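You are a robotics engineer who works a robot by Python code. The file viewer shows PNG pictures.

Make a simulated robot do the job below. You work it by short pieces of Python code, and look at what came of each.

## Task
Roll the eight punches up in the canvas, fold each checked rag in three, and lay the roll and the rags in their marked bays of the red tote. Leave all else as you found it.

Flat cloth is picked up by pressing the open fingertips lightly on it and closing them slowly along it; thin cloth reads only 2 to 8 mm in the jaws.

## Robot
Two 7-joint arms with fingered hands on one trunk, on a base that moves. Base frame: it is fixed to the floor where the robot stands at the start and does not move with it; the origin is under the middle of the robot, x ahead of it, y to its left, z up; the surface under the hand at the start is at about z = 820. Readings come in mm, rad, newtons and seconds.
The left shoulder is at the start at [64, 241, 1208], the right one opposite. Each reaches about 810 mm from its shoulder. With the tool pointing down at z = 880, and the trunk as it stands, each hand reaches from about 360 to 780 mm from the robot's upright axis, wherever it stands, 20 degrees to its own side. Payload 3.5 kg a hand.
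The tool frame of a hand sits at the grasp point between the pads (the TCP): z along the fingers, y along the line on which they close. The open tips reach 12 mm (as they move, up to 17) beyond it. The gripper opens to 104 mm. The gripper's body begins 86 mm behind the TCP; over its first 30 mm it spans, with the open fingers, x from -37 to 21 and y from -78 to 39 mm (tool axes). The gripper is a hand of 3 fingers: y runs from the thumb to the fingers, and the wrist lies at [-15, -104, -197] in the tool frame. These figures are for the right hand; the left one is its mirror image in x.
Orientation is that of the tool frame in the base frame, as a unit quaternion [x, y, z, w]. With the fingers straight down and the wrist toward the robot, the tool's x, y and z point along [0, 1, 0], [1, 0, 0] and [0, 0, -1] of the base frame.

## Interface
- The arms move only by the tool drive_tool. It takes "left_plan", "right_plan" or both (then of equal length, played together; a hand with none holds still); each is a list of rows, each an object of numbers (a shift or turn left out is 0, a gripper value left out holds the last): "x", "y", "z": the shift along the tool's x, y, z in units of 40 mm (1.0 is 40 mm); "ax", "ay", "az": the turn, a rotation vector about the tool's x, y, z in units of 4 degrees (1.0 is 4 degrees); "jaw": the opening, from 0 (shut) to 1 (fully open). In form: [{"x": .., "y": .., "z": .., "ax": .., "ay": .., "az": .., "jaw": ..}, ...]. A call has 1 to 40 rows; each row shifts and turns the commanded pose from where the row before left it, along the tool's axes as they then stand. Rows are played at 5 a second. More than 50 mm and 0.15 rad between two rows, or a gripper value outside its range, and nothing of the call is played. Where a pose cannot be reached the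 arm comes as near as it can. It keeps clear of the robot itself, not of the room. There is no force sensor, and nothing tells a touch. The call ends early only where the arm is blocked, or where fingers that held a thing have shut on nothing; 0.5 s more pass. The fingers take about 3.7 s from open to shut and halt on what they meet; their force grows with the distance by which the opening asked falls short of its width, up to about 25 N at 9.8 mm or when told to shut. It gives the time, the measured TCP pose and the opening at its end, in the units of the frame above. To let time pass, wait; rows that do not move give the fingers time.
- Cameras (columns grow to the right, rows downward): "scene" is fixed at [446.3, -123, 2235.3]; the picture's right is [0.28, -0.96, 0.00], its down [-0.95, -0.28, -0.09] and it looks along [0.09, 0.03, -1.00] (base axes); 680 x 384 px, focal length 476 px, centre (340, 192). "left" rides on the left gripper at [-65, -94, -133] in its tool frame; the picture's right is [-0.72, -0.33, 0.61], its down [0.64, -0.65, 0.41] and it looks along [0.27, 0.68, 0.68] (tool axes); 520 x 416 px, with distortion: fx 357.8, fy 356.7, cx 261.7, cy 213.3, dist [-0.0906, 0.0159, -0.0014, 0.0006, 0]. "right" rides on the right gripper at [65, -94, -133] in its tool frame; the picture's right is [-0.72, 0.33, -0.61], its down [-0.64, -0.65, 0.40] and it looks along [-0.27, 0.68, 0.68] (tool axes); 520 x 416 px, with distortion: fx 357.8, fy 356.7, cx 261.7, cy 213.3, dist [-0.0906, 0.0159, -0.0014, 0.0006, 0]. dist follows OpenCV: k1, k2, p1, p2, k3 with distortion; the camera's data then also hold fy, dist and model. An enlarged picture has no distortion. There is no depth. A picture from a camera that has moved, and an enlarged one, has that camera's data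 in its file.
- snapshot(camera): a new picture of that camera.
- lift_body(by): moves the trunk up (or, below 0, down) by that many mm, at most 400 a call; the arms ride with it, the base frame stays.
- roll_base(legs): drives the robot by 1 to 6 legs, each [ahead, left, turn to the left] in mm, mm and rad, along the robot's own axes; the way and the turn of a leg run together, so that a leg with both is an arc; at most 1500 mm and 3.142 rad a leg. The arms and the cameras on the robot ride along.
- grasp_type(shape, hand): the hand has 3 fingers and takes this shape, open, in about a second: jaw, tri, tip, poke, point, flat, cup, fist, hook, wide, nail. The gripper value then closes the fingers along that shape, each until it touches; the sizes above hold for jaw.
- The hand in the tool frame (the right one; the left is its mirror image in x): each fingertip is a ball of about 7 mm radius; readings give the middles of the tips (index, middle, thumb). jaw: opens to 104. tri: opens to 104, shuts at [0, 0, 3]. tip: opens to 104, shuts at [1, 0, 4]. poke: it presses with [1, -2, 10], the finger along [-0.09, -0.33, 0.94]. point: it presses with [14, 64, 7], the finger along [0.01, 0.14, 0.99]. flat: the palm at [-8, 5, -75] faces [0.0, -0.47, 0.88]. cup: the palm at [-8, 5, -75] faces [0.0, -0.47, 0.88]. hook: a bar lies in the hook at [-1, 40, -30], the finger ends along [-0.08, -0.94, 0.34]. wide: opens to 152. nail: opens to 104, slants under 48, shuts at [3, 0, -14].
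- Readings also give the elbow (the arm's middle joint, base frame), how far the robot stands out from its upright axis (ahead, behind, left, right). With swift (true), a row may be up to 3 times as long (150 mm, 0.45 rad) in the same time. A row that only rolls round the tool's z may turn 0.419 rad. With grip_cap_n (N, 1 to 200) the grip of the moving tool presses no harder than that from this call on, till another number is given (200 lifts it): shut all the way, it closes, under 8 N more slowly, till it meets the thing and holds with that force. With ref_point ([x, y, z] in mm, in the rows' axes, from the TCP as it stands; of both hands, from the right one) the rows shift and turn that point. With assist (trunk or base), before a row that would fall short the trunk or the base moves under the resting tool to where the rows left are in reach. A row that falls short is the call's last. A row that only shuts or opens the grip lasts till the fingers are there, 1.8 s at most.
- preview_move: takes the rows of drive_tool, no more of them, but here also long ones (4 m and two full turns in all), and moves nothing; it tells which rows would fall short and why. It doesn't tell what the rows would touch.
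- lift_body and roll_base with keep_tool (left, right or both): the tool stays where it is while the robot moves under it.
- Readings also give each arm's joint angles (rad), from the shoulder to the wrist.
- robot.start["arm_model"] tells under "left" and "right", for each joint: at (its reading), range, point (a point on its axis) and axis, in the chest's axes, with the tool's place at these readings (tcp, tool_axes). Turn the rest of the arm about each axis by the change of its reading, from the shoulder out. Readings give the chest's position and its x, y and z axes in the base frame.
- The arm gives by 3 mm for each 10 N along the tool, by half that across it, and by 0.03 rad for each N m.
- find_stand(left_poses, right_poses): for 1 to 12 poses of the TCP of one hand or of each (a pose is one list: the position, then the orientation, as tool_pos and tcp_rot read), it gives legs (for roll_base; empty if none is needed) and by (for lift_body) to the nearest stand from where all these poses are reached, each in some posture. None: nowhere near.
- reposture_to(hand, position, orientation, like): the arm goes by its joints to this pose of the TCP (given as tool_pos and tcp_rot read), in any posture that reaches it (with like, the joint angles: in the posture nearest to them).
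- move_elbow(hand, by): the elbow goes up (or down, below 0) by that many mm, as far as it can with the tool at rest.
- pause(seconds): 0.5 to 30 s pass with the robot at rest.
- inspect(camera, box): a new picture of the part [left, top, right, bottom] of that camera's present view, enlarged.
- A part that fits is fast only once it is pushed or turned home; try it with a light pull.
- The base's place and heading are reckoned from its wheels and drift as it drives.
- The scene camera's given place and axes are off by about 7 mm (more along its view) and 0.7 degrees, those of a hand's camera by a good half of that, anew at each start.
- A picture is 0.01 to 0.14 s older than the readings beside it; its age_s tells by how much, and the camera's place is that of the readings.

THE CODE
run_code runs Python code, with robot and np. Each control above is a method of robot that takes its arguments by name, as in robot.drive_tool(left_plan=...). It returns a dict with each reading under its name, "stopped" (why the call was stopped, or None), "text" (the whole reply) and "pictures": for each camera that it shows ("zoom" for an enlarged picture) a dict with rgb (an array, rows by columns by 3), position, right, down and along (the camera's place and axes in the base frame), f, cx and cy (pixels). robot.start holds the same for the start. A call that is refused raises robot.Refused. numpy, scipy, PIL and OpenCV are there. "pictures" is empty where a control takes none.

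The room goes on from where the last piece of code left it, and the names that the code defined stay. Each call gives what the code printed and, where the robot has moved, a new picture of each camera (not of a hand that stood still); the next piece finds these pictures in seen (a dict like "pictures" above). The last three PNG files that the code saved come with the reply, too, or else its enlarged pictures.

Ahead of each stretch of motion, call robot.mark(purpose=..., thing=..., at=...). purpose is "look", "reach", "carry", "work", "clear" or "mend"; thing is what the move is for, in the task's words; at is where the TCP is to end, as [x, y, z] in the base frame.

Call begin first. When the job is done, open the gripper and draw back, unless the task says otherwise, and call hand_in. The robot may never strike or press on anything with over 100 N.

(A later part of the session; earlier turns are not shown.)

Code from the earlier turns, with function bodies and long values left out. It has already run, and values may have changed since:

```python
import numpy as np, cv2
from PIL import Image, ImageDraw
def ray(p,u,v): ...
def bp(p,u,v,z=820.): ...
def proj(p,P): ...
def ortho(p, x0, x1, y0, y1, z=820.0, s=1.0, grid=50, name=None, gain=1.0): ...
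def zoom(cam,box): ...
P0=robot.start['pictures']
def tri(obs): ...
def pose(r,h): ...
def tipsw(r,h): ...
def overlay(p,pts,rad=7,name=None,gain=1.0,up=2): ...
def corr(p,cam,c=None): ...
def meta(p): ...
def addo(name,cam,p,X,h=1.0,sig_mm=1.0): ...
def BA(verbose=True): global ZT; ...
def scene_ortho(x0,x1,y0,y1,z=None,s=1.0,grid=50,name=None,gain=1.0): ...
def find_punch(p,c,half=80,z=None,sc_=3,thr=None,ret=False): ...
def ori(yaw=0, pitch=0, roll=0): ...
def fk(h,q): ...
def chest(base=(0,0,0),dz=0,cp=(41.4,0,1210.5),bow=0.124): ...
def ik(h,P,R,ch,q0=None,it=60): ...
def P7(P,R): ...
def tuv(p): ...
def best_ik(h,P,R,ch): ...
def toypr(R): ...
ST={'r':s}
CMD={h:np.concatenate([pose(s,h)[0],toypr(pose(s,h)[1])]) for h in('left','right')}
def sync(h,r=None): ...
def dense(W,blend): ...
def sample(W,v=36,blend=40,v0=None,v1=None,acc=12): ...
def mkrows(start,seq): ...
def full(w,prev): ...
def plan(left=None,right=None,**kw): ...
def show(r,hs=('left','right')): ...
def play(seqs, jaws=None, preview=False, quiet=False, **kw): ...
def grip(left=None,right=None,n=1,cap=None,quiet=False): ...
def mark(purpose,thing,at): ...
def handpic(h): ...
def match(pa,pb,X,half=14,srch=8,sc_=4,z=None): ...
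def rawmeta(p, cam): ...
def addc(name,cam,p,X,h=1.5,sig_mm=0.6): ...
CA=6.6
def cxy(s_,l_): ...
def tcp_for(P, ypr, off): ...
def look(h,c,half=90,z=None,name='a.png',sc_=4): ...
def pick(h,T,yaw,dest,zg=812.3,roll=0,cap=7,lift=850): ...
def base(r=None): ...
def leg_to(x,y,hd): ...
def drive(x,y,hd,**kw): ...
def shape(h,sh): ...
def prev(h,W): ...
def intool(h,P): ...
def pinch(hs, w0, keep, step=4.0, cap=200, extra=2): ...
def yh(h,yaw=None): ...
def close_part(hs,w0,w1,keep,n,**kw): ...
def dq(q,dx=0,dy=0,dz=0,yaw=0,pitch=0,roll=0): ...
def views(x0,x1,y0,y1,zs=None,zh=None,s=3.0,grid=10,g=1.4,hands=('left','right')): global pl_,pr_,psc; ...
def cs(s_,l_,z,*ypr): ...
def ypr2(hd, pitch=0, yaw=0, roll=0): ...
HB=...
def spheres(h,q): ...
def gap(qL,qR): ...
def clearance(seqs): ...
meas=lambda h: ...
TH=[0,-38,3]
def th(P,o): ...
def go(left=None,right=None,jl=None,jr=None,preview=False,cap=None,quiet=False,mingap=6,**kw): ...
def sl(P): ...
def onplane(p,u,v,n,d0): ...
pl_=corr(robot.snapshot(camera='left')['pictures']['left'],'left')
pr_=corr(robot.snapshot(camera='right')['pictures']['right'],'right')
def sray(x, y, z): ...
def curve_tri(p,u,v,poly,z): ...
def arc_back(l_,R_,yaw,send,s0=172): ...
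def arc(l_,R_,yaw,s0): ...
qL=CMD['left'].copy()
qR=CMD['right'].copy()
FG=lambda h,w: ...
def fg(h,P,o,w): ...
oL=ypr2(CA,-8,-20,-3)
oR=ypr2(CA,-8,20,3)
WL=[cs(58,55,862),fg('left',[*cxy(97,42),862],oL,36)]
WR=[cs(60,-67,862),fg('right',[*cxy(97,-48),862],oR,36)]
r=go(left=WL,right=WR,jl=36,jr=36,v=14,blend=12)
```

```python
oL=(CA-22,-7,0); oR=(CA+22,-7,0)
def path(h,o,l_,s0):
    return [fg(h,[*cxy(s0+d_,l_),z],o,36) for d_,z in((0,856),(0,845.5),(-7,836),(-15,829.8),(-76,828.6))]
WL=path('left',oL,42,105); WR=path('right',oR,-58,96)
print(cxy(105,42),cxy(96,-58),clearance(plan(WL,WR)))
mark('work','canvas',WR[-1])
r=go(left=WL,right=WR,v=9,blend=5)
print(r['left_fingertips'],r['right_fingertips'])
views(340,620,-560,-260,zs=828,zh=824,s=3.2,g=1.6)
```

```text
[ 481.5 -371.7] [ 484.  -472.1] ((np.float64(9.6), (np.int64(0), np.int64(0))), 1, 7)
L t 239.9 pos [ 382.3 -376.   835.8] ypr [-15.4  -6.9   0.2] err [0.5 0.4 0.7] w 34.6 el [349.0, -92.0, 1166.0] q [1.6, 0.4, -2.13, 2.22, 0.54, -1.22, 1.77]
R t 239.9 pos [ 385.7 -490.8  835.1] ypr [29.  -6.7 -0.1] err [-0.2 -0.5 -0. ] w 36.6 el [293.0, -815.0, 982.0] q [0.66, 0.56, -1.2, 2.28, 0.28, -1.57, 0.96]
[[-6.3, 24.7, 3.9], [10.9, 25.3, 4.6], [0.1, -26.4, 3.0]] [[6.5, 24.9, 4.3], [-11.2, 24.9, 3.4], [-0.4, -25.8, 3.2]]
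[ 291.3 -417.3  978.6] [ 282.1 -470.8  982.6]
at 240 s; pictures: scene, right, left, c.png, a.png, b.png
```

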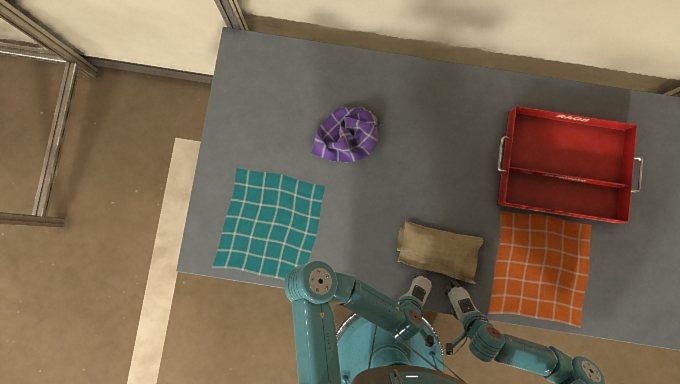

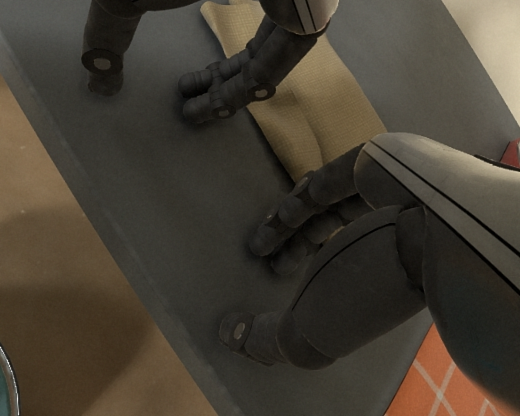

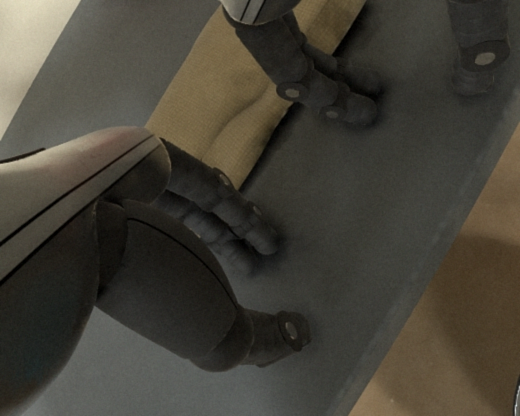

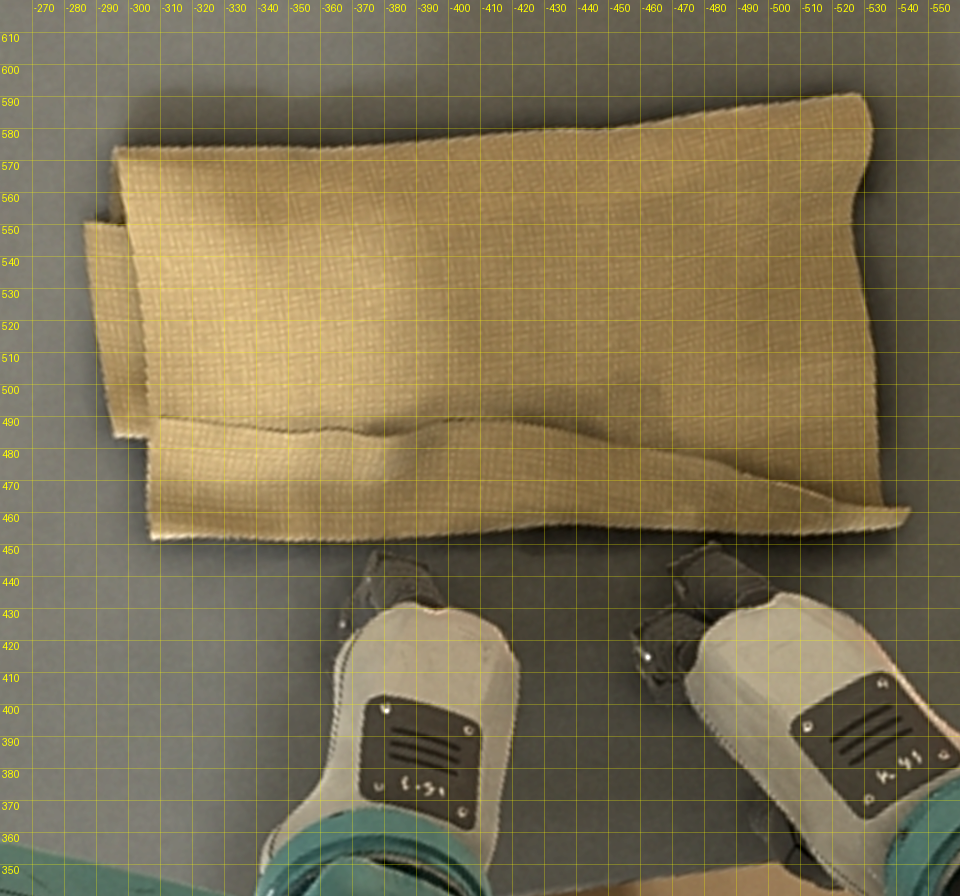

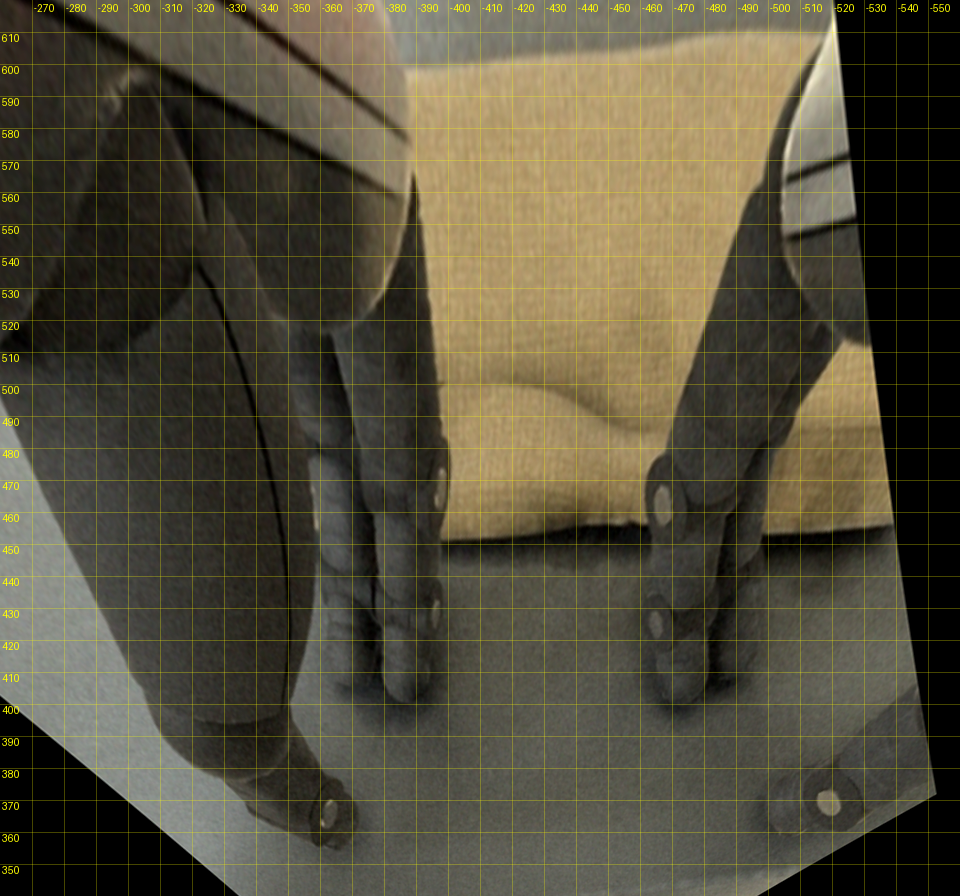

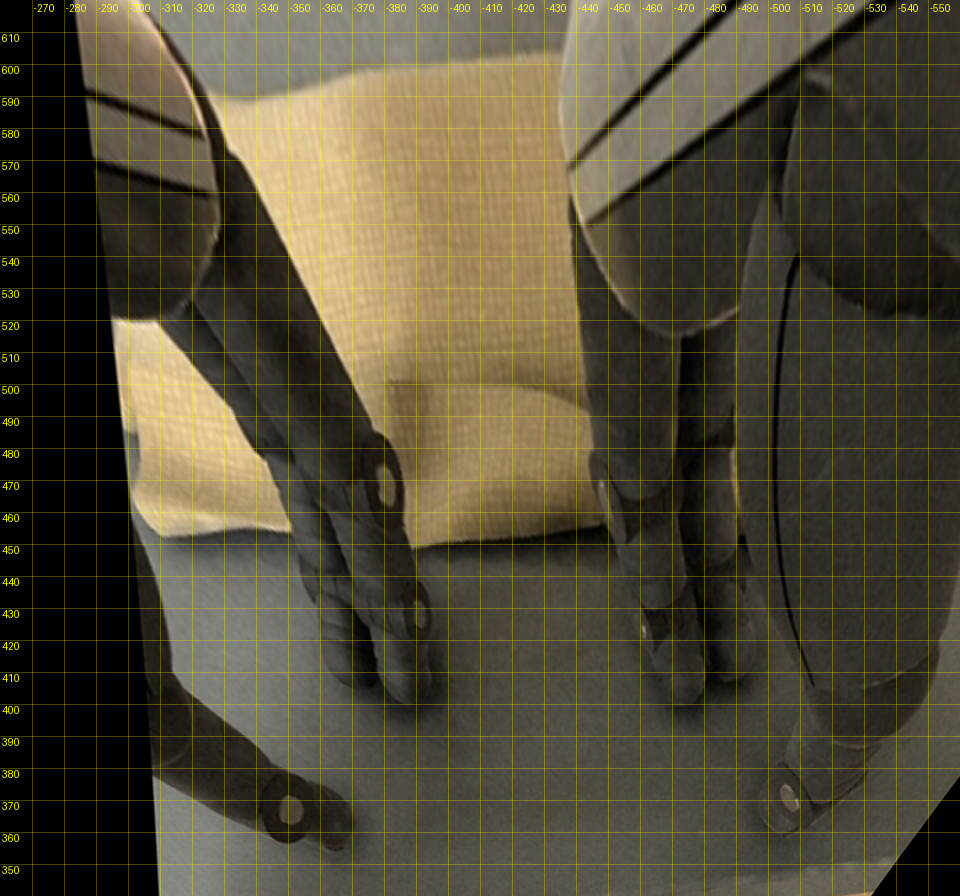

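```python
import inspect as _insp
views(400,640,-580,-240,zs=835,zh=835,s=2.5)
```

```text
[ 291.3 -417.3  978.6] [ 282.1 -470.8  982.6]
at 240 s; pictures: c.png, a.png, b.png
```

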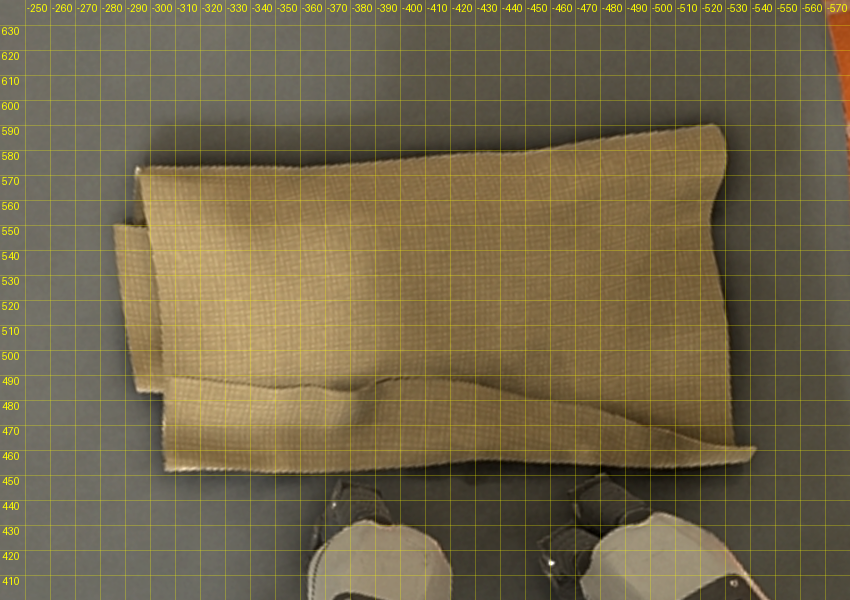

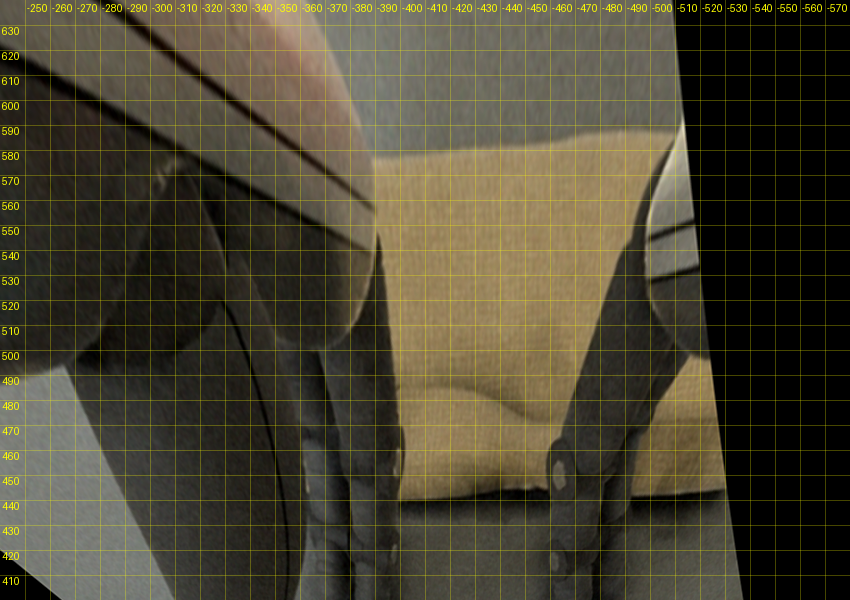

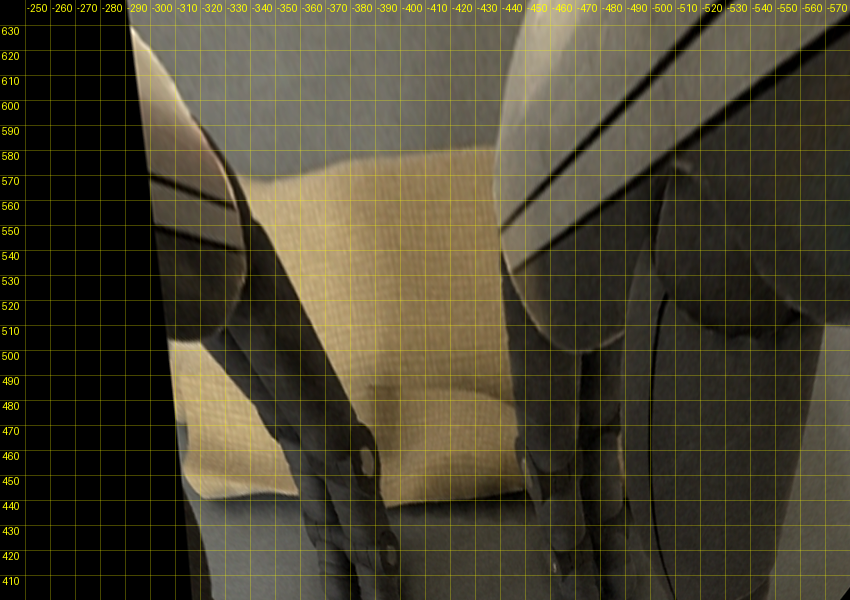

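```python
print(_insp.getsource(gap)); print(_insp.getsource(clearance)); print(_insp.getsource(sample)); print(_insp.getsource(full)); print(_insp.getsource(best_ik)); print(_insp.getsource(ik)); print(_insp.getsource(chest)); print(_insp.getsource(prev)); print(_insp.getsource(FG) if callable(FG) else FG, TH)
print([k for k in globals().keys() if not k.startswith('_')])
Image.fromarray(pl_['rgb']).resize((1040,832)).save('a.png'); Image.fromarray(pr_['rgb']).resize((1040,832)).save('b.png')
ortho(corr(meta(P0['scene']),'scene') if 'rgb' in meta(P0['scene']) else corr(P0['scene'],'scene'),300,800,-620,-200,z=821,s=2,grid=50,name='c.png',gain=1.3)
```

```text
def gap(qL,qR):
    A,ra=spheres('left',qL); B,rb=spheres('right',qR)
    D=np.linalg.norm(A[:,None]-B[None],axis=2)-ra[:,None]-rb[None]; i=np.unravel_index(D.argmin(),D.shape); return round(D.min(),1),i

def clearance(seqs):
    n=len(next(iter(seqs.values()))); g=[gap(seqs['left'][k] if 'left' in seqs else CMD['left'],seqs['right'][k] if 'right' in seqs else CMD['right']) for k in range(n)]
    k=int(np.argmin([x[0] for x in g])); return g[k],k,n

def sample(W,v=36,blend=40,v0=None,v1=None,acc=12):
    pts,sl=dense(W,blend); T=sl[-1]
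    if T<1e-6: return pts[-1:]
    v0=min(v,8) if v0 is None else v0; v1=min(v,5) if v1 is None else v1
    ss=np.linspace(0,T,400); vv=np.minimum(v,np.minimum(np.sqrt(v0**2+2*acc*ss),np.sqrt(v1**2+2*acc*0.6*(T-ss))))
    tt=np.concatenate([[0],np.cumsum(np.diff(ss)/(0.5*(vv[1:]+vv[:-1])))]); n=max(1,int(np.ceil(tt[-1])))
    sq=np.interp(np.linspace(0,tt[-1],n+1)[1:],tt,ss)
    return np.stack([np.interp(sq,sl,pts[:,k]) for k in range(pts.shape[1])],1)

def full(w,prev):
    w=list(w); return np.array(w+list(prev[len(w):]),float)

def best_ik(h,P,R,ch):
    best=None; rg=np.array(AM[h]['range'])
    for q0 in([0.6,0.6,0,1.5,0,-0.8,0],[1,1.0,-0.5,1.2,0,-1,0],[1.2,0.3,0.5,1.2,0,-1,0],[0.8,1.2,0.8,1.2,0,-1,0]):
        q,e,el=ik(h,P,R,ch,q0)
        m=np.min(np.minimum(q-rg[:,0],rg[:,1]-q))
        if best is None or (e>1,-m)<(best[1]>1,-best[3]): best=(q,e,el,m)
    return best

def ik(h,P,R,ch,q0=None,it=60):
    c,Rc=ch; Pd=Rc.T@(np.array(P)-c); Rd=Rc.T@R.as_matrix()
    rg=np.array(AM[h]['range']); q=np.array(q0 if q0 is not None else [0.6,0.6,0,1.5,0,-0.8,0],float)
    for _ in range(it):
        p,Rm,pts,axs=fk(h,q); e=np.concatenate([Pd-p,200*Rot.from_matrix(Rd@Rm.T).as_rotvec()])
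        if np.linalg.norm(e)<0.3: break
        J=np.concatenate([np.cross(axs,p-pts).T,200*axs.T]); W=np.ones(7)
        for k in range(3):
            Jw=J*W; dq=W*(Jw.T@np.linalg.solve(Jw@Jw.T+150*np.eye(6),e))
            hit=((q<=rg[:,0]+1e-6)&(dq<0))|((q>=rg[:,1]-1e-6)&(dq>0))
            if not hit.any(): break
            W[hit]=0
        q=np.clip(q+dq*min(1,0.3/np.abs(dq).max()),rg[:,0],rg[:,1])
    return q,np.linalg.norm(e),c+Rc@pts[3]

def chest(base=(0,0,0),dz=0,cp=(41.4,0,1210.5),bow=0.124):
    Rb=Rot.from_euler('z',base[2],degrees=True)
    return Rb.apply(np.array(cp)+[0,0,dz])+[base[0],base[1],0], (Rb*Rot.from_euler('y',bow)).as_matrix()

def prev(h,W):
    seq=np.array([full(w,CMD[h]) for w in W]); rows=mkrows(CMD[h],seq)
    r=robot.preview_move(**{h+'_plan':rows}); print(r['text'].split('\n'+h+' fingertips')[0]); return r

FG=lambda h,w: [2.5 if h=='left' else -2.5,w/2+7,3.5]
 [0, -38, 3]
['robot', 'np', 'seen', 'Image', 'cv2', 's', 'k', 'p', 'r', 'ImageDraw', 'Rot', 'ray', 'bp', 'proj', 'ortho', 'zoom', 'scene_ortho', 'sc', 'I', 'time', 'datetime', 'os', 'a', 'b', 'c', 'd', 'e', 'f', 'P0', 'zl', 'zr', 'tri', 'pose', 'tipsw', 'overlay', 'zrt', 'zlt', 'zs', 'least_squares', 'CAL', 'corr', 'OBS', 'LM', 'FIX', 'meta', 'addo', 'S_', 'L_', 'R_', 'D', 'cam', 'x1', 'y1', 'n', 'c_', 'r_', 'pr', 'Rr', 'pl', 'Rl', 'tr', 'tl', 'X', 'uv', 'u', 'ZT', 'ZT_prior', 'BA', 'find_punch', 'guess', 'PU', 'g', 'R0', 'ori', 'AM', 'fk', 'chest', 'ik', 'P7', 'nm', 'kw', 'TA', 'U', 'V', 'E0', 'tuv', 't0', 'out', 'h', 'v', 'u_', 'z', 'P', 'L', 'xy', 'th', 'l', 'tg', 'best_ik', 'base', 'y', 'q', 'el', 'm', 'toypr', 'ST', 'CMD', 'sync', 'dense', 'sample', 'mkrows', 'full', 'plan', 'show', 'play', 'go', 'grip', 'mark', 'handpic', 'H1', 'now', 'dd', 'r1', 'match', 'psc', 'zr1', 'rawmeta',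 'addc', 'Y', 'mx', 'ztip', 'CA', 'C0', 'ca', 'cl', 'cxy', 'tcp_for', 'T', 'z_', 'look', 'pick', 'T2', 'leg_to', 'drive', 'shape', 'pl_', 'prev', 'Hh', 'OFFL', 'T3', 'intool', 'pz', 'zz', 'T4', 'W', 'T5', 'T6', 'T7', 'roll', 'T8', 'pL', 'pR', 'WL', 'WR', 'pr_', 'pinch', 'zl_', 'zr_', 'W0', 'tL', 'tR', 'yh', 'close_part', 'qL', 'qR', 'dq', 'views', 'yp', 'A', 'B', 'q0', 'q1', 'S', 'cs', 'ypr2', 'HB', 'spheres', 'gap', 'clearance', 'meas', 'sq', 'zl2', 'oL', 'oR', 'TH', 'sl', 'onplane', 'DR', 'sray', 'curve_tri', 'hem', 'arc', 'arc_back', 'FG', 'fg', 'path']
at 240 s; pictures: a.png, b.png, c.png
```

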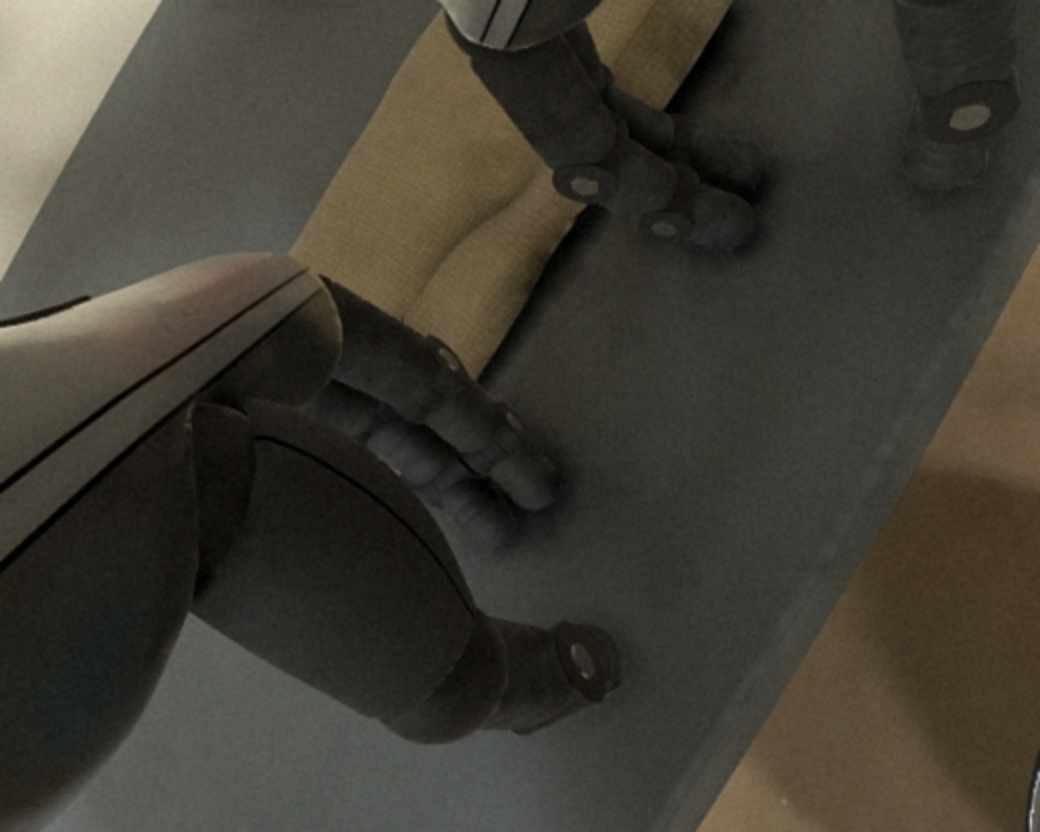

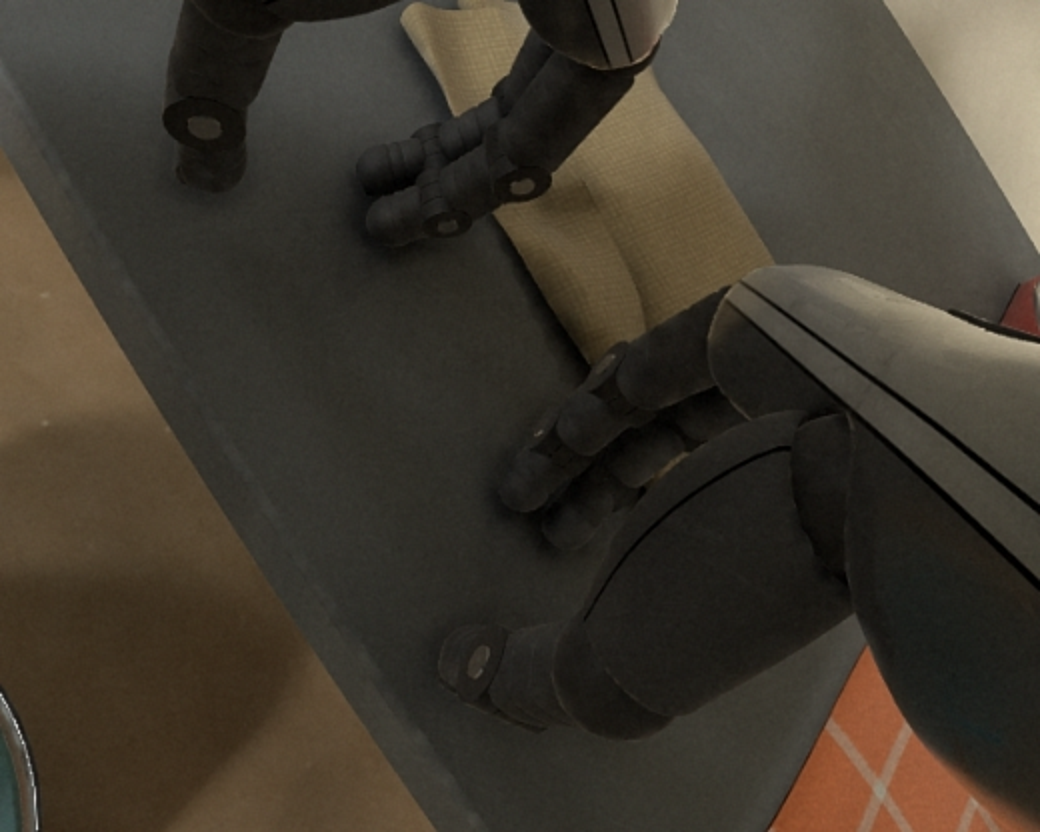

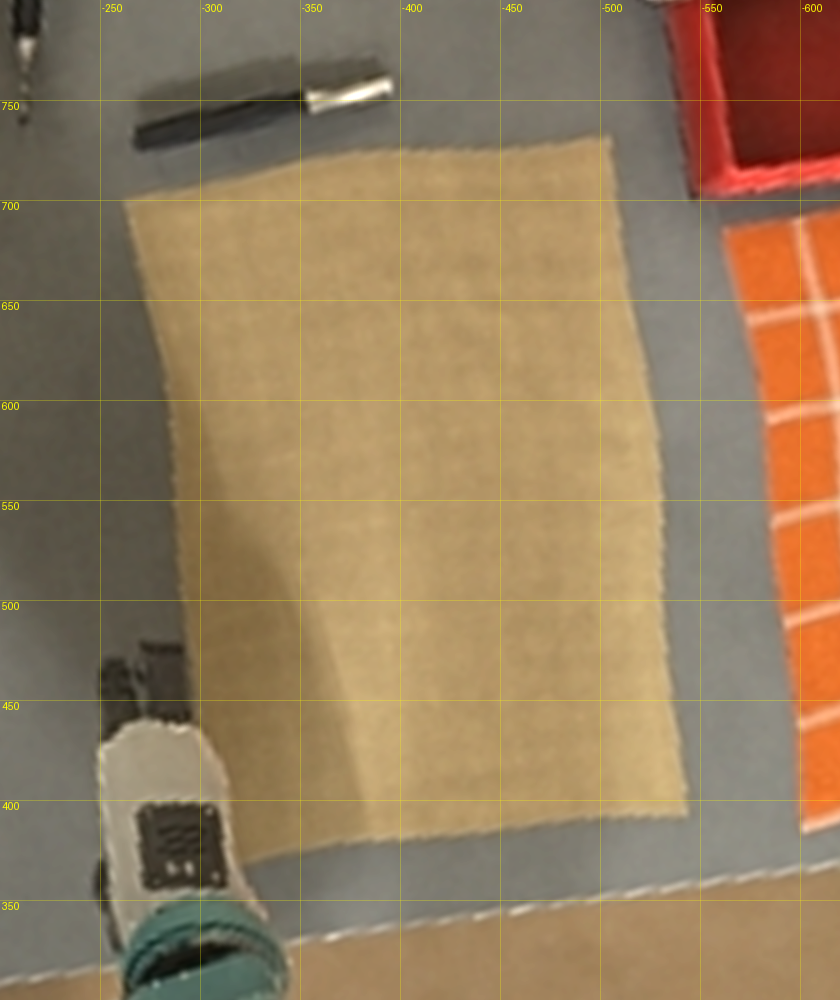

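```python
print(HB)
ch=(np.array(ST['r']['chest position']),np.array(ST['r']['chest axes']).T)
for rl in (0,-15,-25):
  oL=ypr2(6.6,0,0,rl)
  qL=np.array([533,-412,834,*oL])
  print('L',rl,np.round(oL,1),[np.round(x,2) for x in best_ik('left',qL[:3],ori(*oL),ch)[1::2]])
  for yw,rr,pt in ((22,0,-7),(22,15,-7),(22,30,-7),(45,0,-7),(45,15,0),(60,0,0),(80,0,0),(60,15,5)):
    oR=ypr2(6.6,pt,yw,rr)
    qR=np.array(fg('right',(392,-425,827),oR,35))
    R=ori(*oR); tips=qR[:3]+R.apply(np.array(ST['r']['right_fingertips']))
    print('   R',yw,rr,pt,gap(qL,qR),np.round(tips[:,2],1),[np.round(x,2) for x in best_ik('right',qR[:3],R,ch)[1::2]])
```

```text
[((65, -94, -133), 21), ((45, -88, -143), 12), ((25, -82, -152), 12), ((-3, 20, -80), 26), ((-3, -5, -100), 30), ((-5, -35, -115), 34), ((0, -50, -75), 24), ((-10, -65, -155), 42), ((-15, -104, -197), 52), ((-3, 35, -50), 20), ((-3, 18, -15), 18), ((0, -25, -25), 14), ((0, 0, 0), 16)]
L 0 [ 6.6 -0.   0. ] [np.float64(0.0), np.float64(0.42)]
   R 22 0 -7 (np.float64(22.9), (np.int64(8), np.int64(7))) [826.6 826.7 833.1] [np.float64(0.01), np.float64(0.32)]
   R 22 15 -7 (np.float64(29.5), (np.int64(0), np.int64(4))) [828.8 824.6 828.7] [np.float64(0.0), np.float64(0.27)]
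   R 22 30 -7 (np.float64(32.9), (np.int64(0), np.int64(4))) [830.9 822.7 824.7] [np.float64(0.0), np.float64(0.29)]
   R 45 0 -7 (np.float64(23.3), (np.int64(8), np.int64(7))) [826.9 826.3 831.8] [np.float64(0.0), np.float64(0.34)]
   R 45 15 0 (np.float64(33.5), (np.int64(0), np.int64(4))) [827.9 825.6 818.5] [np.float64(0.0), np.float64(0.3)]
   R 60 0 0 (np.float64(24.7), (np.int64(0), np.int64(5))) [826.2 827.1 827.3] [np.float64(0.0), np.float64(0.34)]
   R 80 0 0 (np.float64(-0.6), (np.int64(0), np.int64(7))) [826.2 827.1 827.3] [np.float64(0.0), np.float64(0.46)]
   R 60 15 5 (np.float64(35.6), (np.int64(0), np.int64(4))) [826.8 826.7 814. ] [np.float64(0.0), np.float64(0.35)]
L -15 [  6.6  -0.  -15. ] [np.float64(0.27), np.float64(0.51)]
   R 22 0 -7 (np.float64(28.9), (np.int64(0), np.int64(4))) [826.6 826.7 833.1] [np.float64(0.01), np.float64(0.32)]
   R 22 15 -7 (np.float64(31.2), (np.int64(0), np.int64(4))) [828.8 824.6 828.7] [np.float64(0.0), np.float64(0.27)]
   R 22 30 -7 (np.float64(45.5), (np.int64(0), np.int64(3))) [830.9 822.7 824.7] [np.float64(0.0), np.float64(0.29)]
   R 45 0 -7 (np.float64(22.4), (np.int64(0), np.int64(4))) [826.9 826.3 831.8] [np.float64(0.0), np.float64(0.34)]
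   R 45 15 0 (np.float64(39.7), (np.int64(0), np.int64(4))) [827.9 825.6 818.5] [np.float64(0.0), np.float64(0.3)]
   R 60 0 0 (np.float64(28.0), (np.int64(0), np.int64(4))) [826.2 827.1 827.3] [np.float64(0.0), np.float64(0.34)]
   R 80 0 0 (np.float64(15.5), (np.int64(0), np.int64(5))) [826.2 827.1 827.3] [np.float64(0.0), np.float64(0.46)]
   R 60 15 5 (np.float64(43.7), (np.int64(0), np.int64(4))) [826.8 826.7 814. ] [np.float64(0.0), np.float64(0.35)]
L -25 [  6.6  -0.  -25. ] [np.float64(0.26), np.float64(0.55)]
   R 22 0 -7 (np.float64(28.1), (np.int64(0), np.int64(4))) [826.6 826.7 833.1] [np.float64(0.01), np.float64(0.32)]
   R 22 15 -7 (np.float64(38.6), (np.int64(0), np.int64(4))) [828.8 824.6 828.7] [np.float64(0.0), np.float64(0.27)]
   R 22 30 -7 (np.float64(52.4), (np.int64(6), np.int64(9))) [830.9 822.7 824.7] [np.float64(0.0), np.float64(0.29)]
   R 45 0 -7 (np.float64(24.9), (np.int64(0), np.int64(4))) [826.9 826.3 831.8] [np.float64(0.0), np.float64(0.34)]
   R 45 15 0 (np.float64(45.6), (np.int64(0), np.int64(3))) [827.9 825.6 818.5] [np.float64(0.0), np.float64(0.3)]
   R 60 0 0 (np.float64(31.9), (np.int64(0), np.int64(4))) [826.2 827.1 827.3] [np.float64(0.0), np.float64(0.34)]
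   R 80 0 0 (np.float64(25.9), (np.int64(0), np.int64(4))) [826.2 827.1 827.3] [np.float64(0.0), np.float64(0.46)]
   R 60 15 5 (np.float64(49.5), (np.int64(0), np.int64(3))) [826.8 826.7 814. ] [np.float64(0.0), np.float64(0.35)]
at 240 s; pictures: none, as the robot has not moved
```

```python
w=72
oA=ypr2(6.6,-9,24,0); oB=ypr2(6.6,-9,34,0); oC=ypr2(6.6,-9,40,0)
WR=[fg('right',(435,-492,872),oA,w), fg('right',(487,-506,874),oA,w), fg('right',(487,-503,833),oA,w)]
oL=ypr2(6.6,-3,0,-15)
WL=[(410,-330,875,*ypr2(6.6,-6,-15,-5)),(480,-270,895,*ypr2(6.6,-4,-5,-12)),(505,-255,895,*oL)]
seqs=plan(WL,WR,v=30,blend=20); print(clearance(seqs))
WR2=[fg('right',(479,-462,832),oA,w),fg('right',(471,-420,831.5),oB,w),fg('right',(465,-380,831),oB,w),fg('right',(432,-400,830),oC,w)]
for q in WR2: print(np.round(q,1),gap(np.array(WL[-1]),np.array(q)))
prev('right',WR+WR2+[fg('right',(390,-420,826),oC,w)])
prev('left',WL+[(533,-412,880,*ypr2(6.6,0,0,-15)),(533,-412,834,*ypr2(6.6,0,0,-15))])
```

```text
((np.float64(26.0), (np.int64(0), np.int64(0))), 0, 9)
[ 441.8 -481.6  841.8   30.9   -8.2    3.7] (np.float64(157.7), (np.int64(0), np.int64(0)))
[ 437.7 -446.   840.8   40.9   -7.5    5.1] (np.float64(136.8), (np.int64(12), np.int64(9)))
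[ 431.7 -406.   840.3   40.9   -7.5    5.1] (np.float64(99.3), (np.int64(12), np.int64(9)))
[ 401.6 -429.4  838.9   46.9   -6.9    5.8] (np.float64(125.6), (np.int64(0), np.int64(4)))
every row is in reach
every row is in reach
at 240 s; pictures: scene
```

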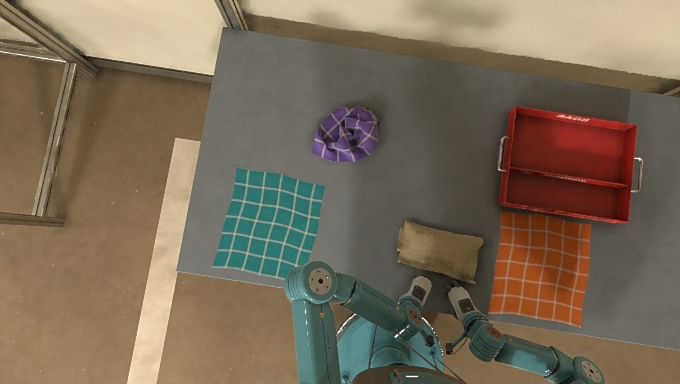

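```python
mark('reach','canvas hem',WR[-1])
go(WL,WR,jl=104,jr=w,v=30,blend=20)
views(400,640,-580,-240,zs=835,zh=832,s=2.5,hands=())
Image.fromarray(pl_['rgb']).resize((1040,832)).save('a.png'); Image.fromarray(pr_['rgb']).resize((1040,832)).save('b.png')
```

```text
L t 242.2 pos [ 505.4 -254.9  896.2] ypr [  6.4  -2.8 -15. ] err [0.4 0.1 1.2] w 95.6 el [270.0, 15.0, 1207.0] q [1.74, 0.84, -2.07, 2.06, 0.69, -0.83, 1.72]
R t 242.2 pos [ 449.5 -522.5  842.5] ypr [31.1 -8.   3.8] err [-0.3  0.1 -0.3] w 70.2 el [302.0, -845.0, 1009.0] q [0.71, 0.67, -1.03, 2.14, 0.56, -1.38, 0.77]
[ 423.1 -291.7 1045. ] [ 353.5 -512.4  995.5]
at 243 s; pictures: scene, right, left, c.png, a.png, b.png
```

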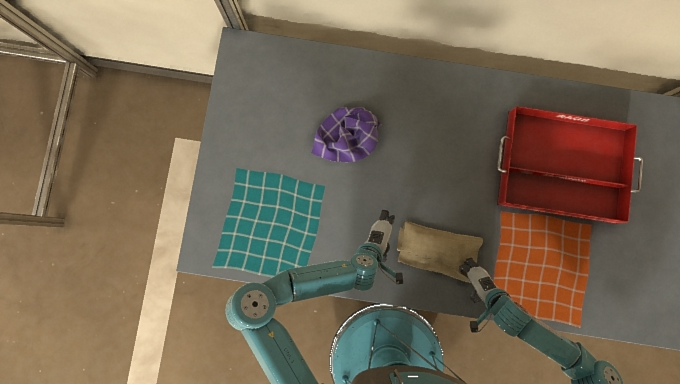

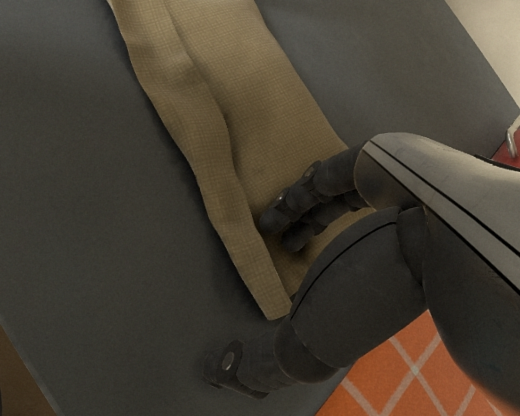

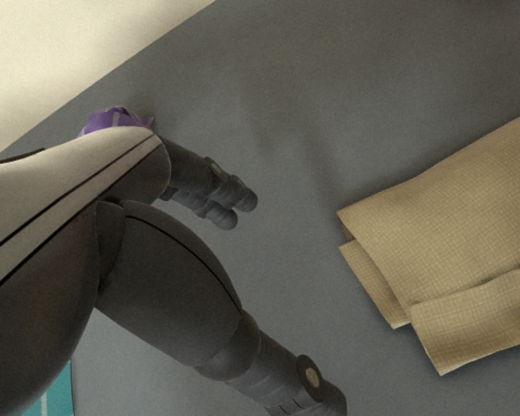

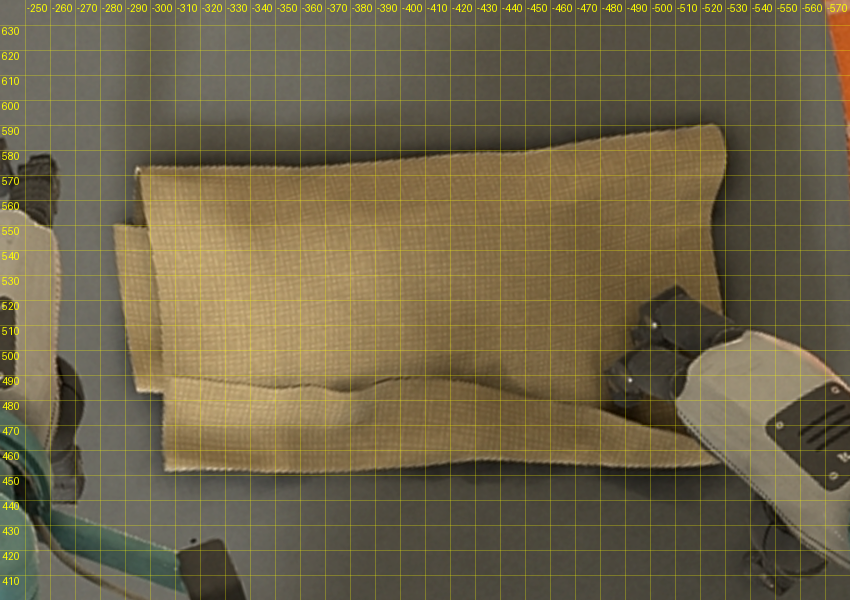

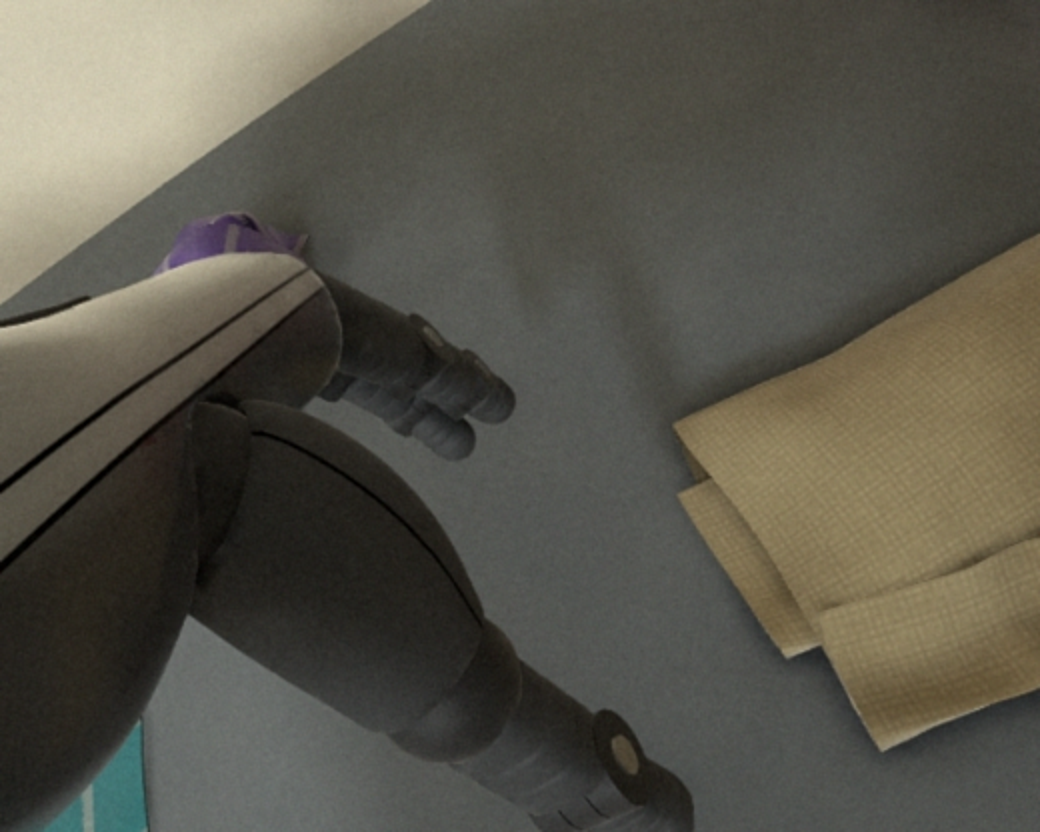

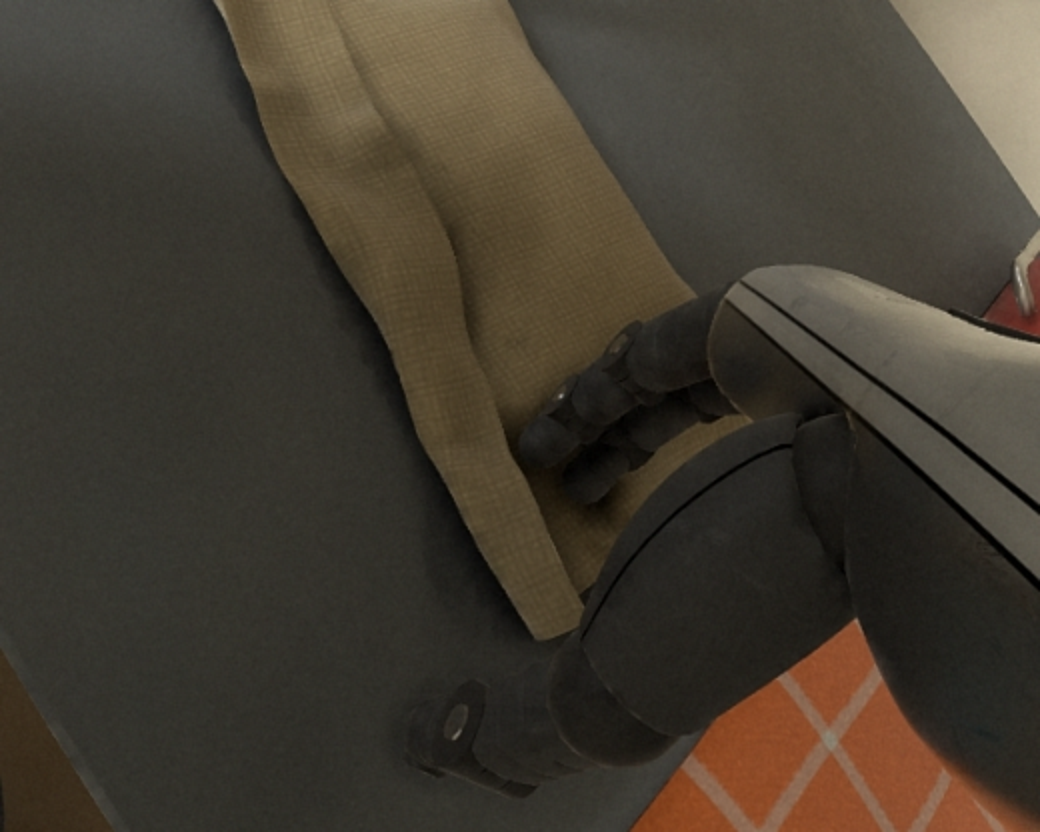

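```python
WR2=[fg('right',(474,-470,832),oA,w),fg('right',(466,-420,831.5),oB,w),fg('right',(460,-378,831),oB,w)]
mark('work','canvas hem',WR2[-1])
go(None,WR2,v=14,blend=20)
views(380,620,-580,-240,zs=830,zh=832,s=2.5,hands=())
Image.fromarray(pl_['rgb']).resize((1040,832)).save('a.png'); Image.fromarray(pr_['rgb']).resize((1040,832)).save('b.png')
```

```text
R t 245.0 pos [ 426.5 -403.7  840.5] ypr [40.9 -7.5  4.8] err [-0.2  0.3  0.2] w 70.2 el [332.0, -746.0, 988.0] q [0.8, 0.33, -1.17, 1.96, 0.5, -1.42, 0.74]
[ 422.8 -291.9 1044.7] [ 330.6 -413.1  994.2]
at 245 s; pictures: scene, right, c.png, a.png, b.png
```

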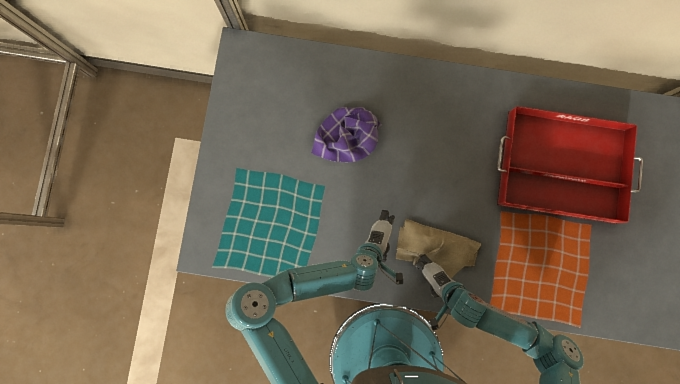

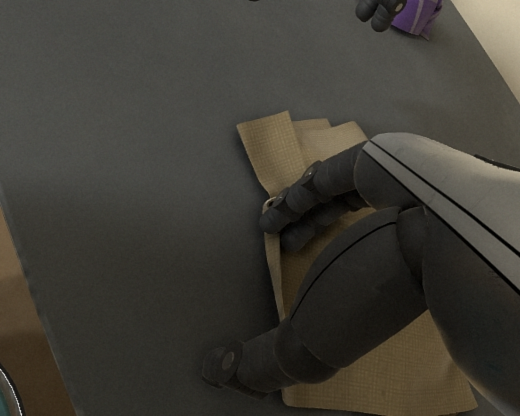

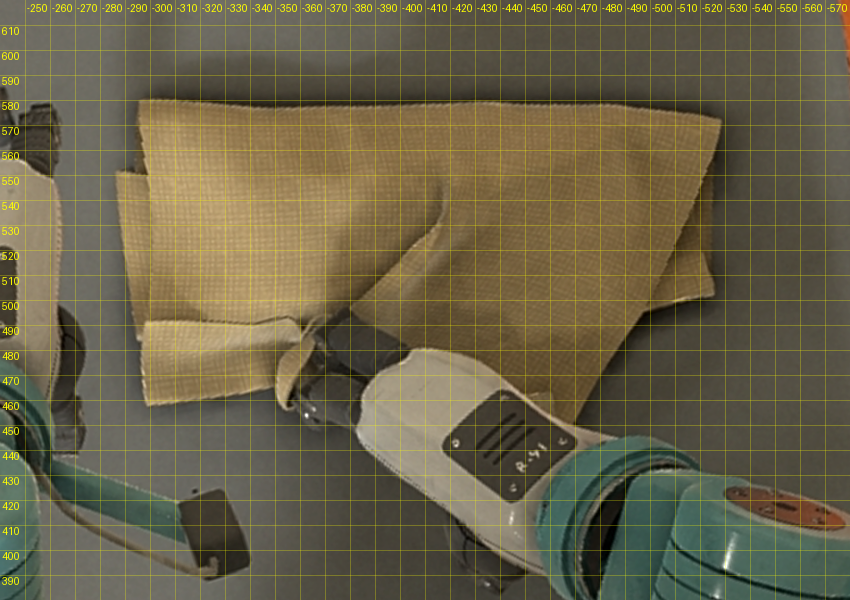

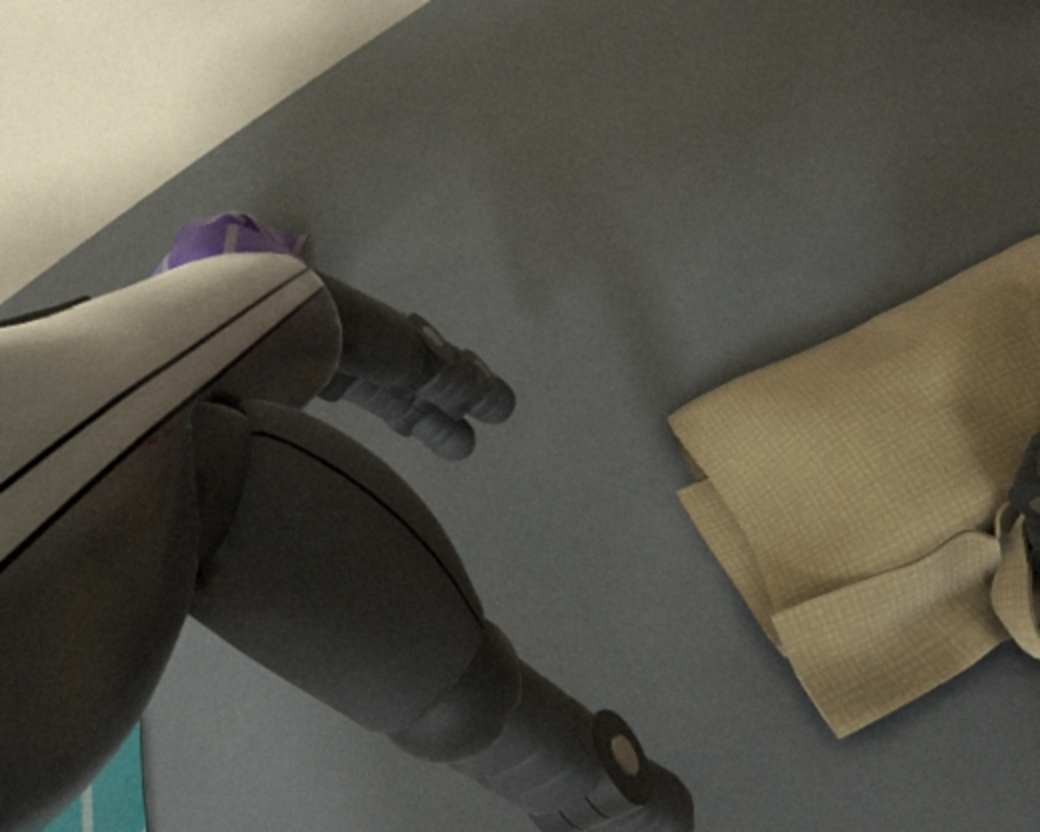

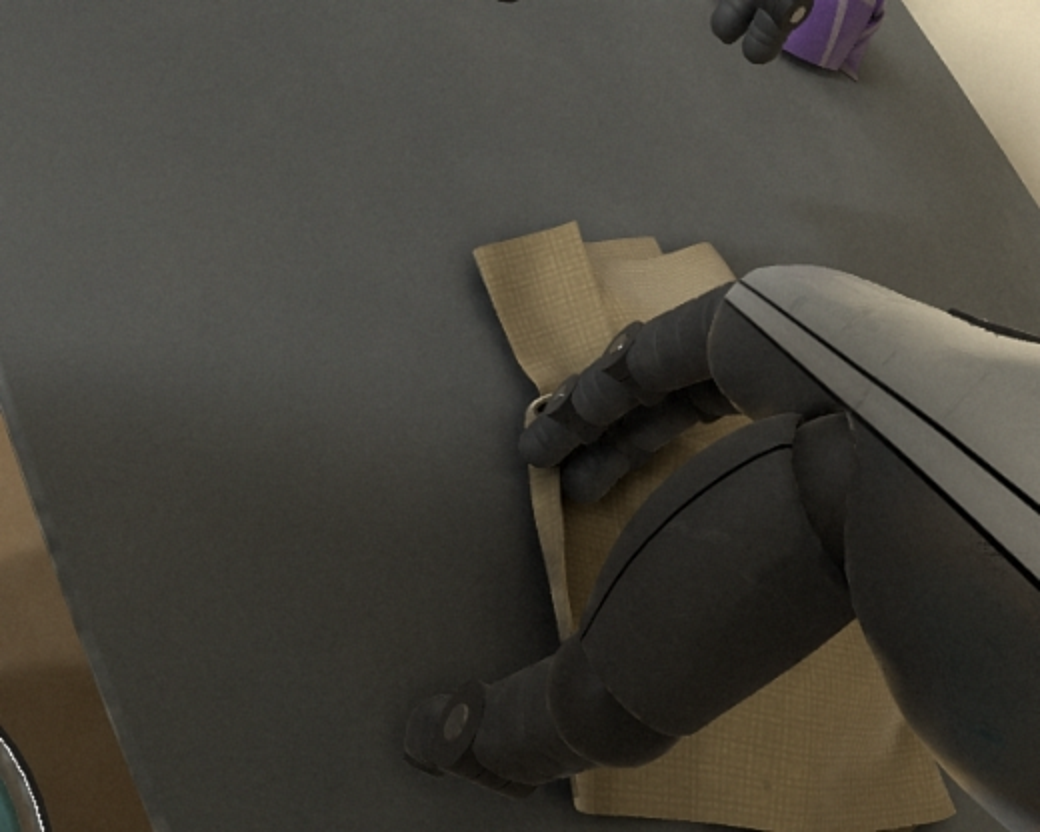

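```python
z1=zoom('right',[215,95,375,235]); z2=zoom('right',[230,200,490,416]); z3=zoom('left',[380,200,520,390])
for z_,n_ in((z1,'a.png'),(z2,'b.png'),(z3,'c.png')):
    Image.fromarray(np.clip(z_['rgb']*1.7,0,255).astype(np.uint8)).save(n_); print(z_['rgb'].shape)
print(tipsw(ST['r'],'right'))
```

```text
(417, 520, 3)
(417, 520, 3)
(417, 520, 3)
[[ 454.8 -371.8  832.2]
 [ 465.1 -384.3  829.6]
 [ 393.4 -431.8  843.5]]
at 247 s; pictures: a.png, b.png, c.png
```

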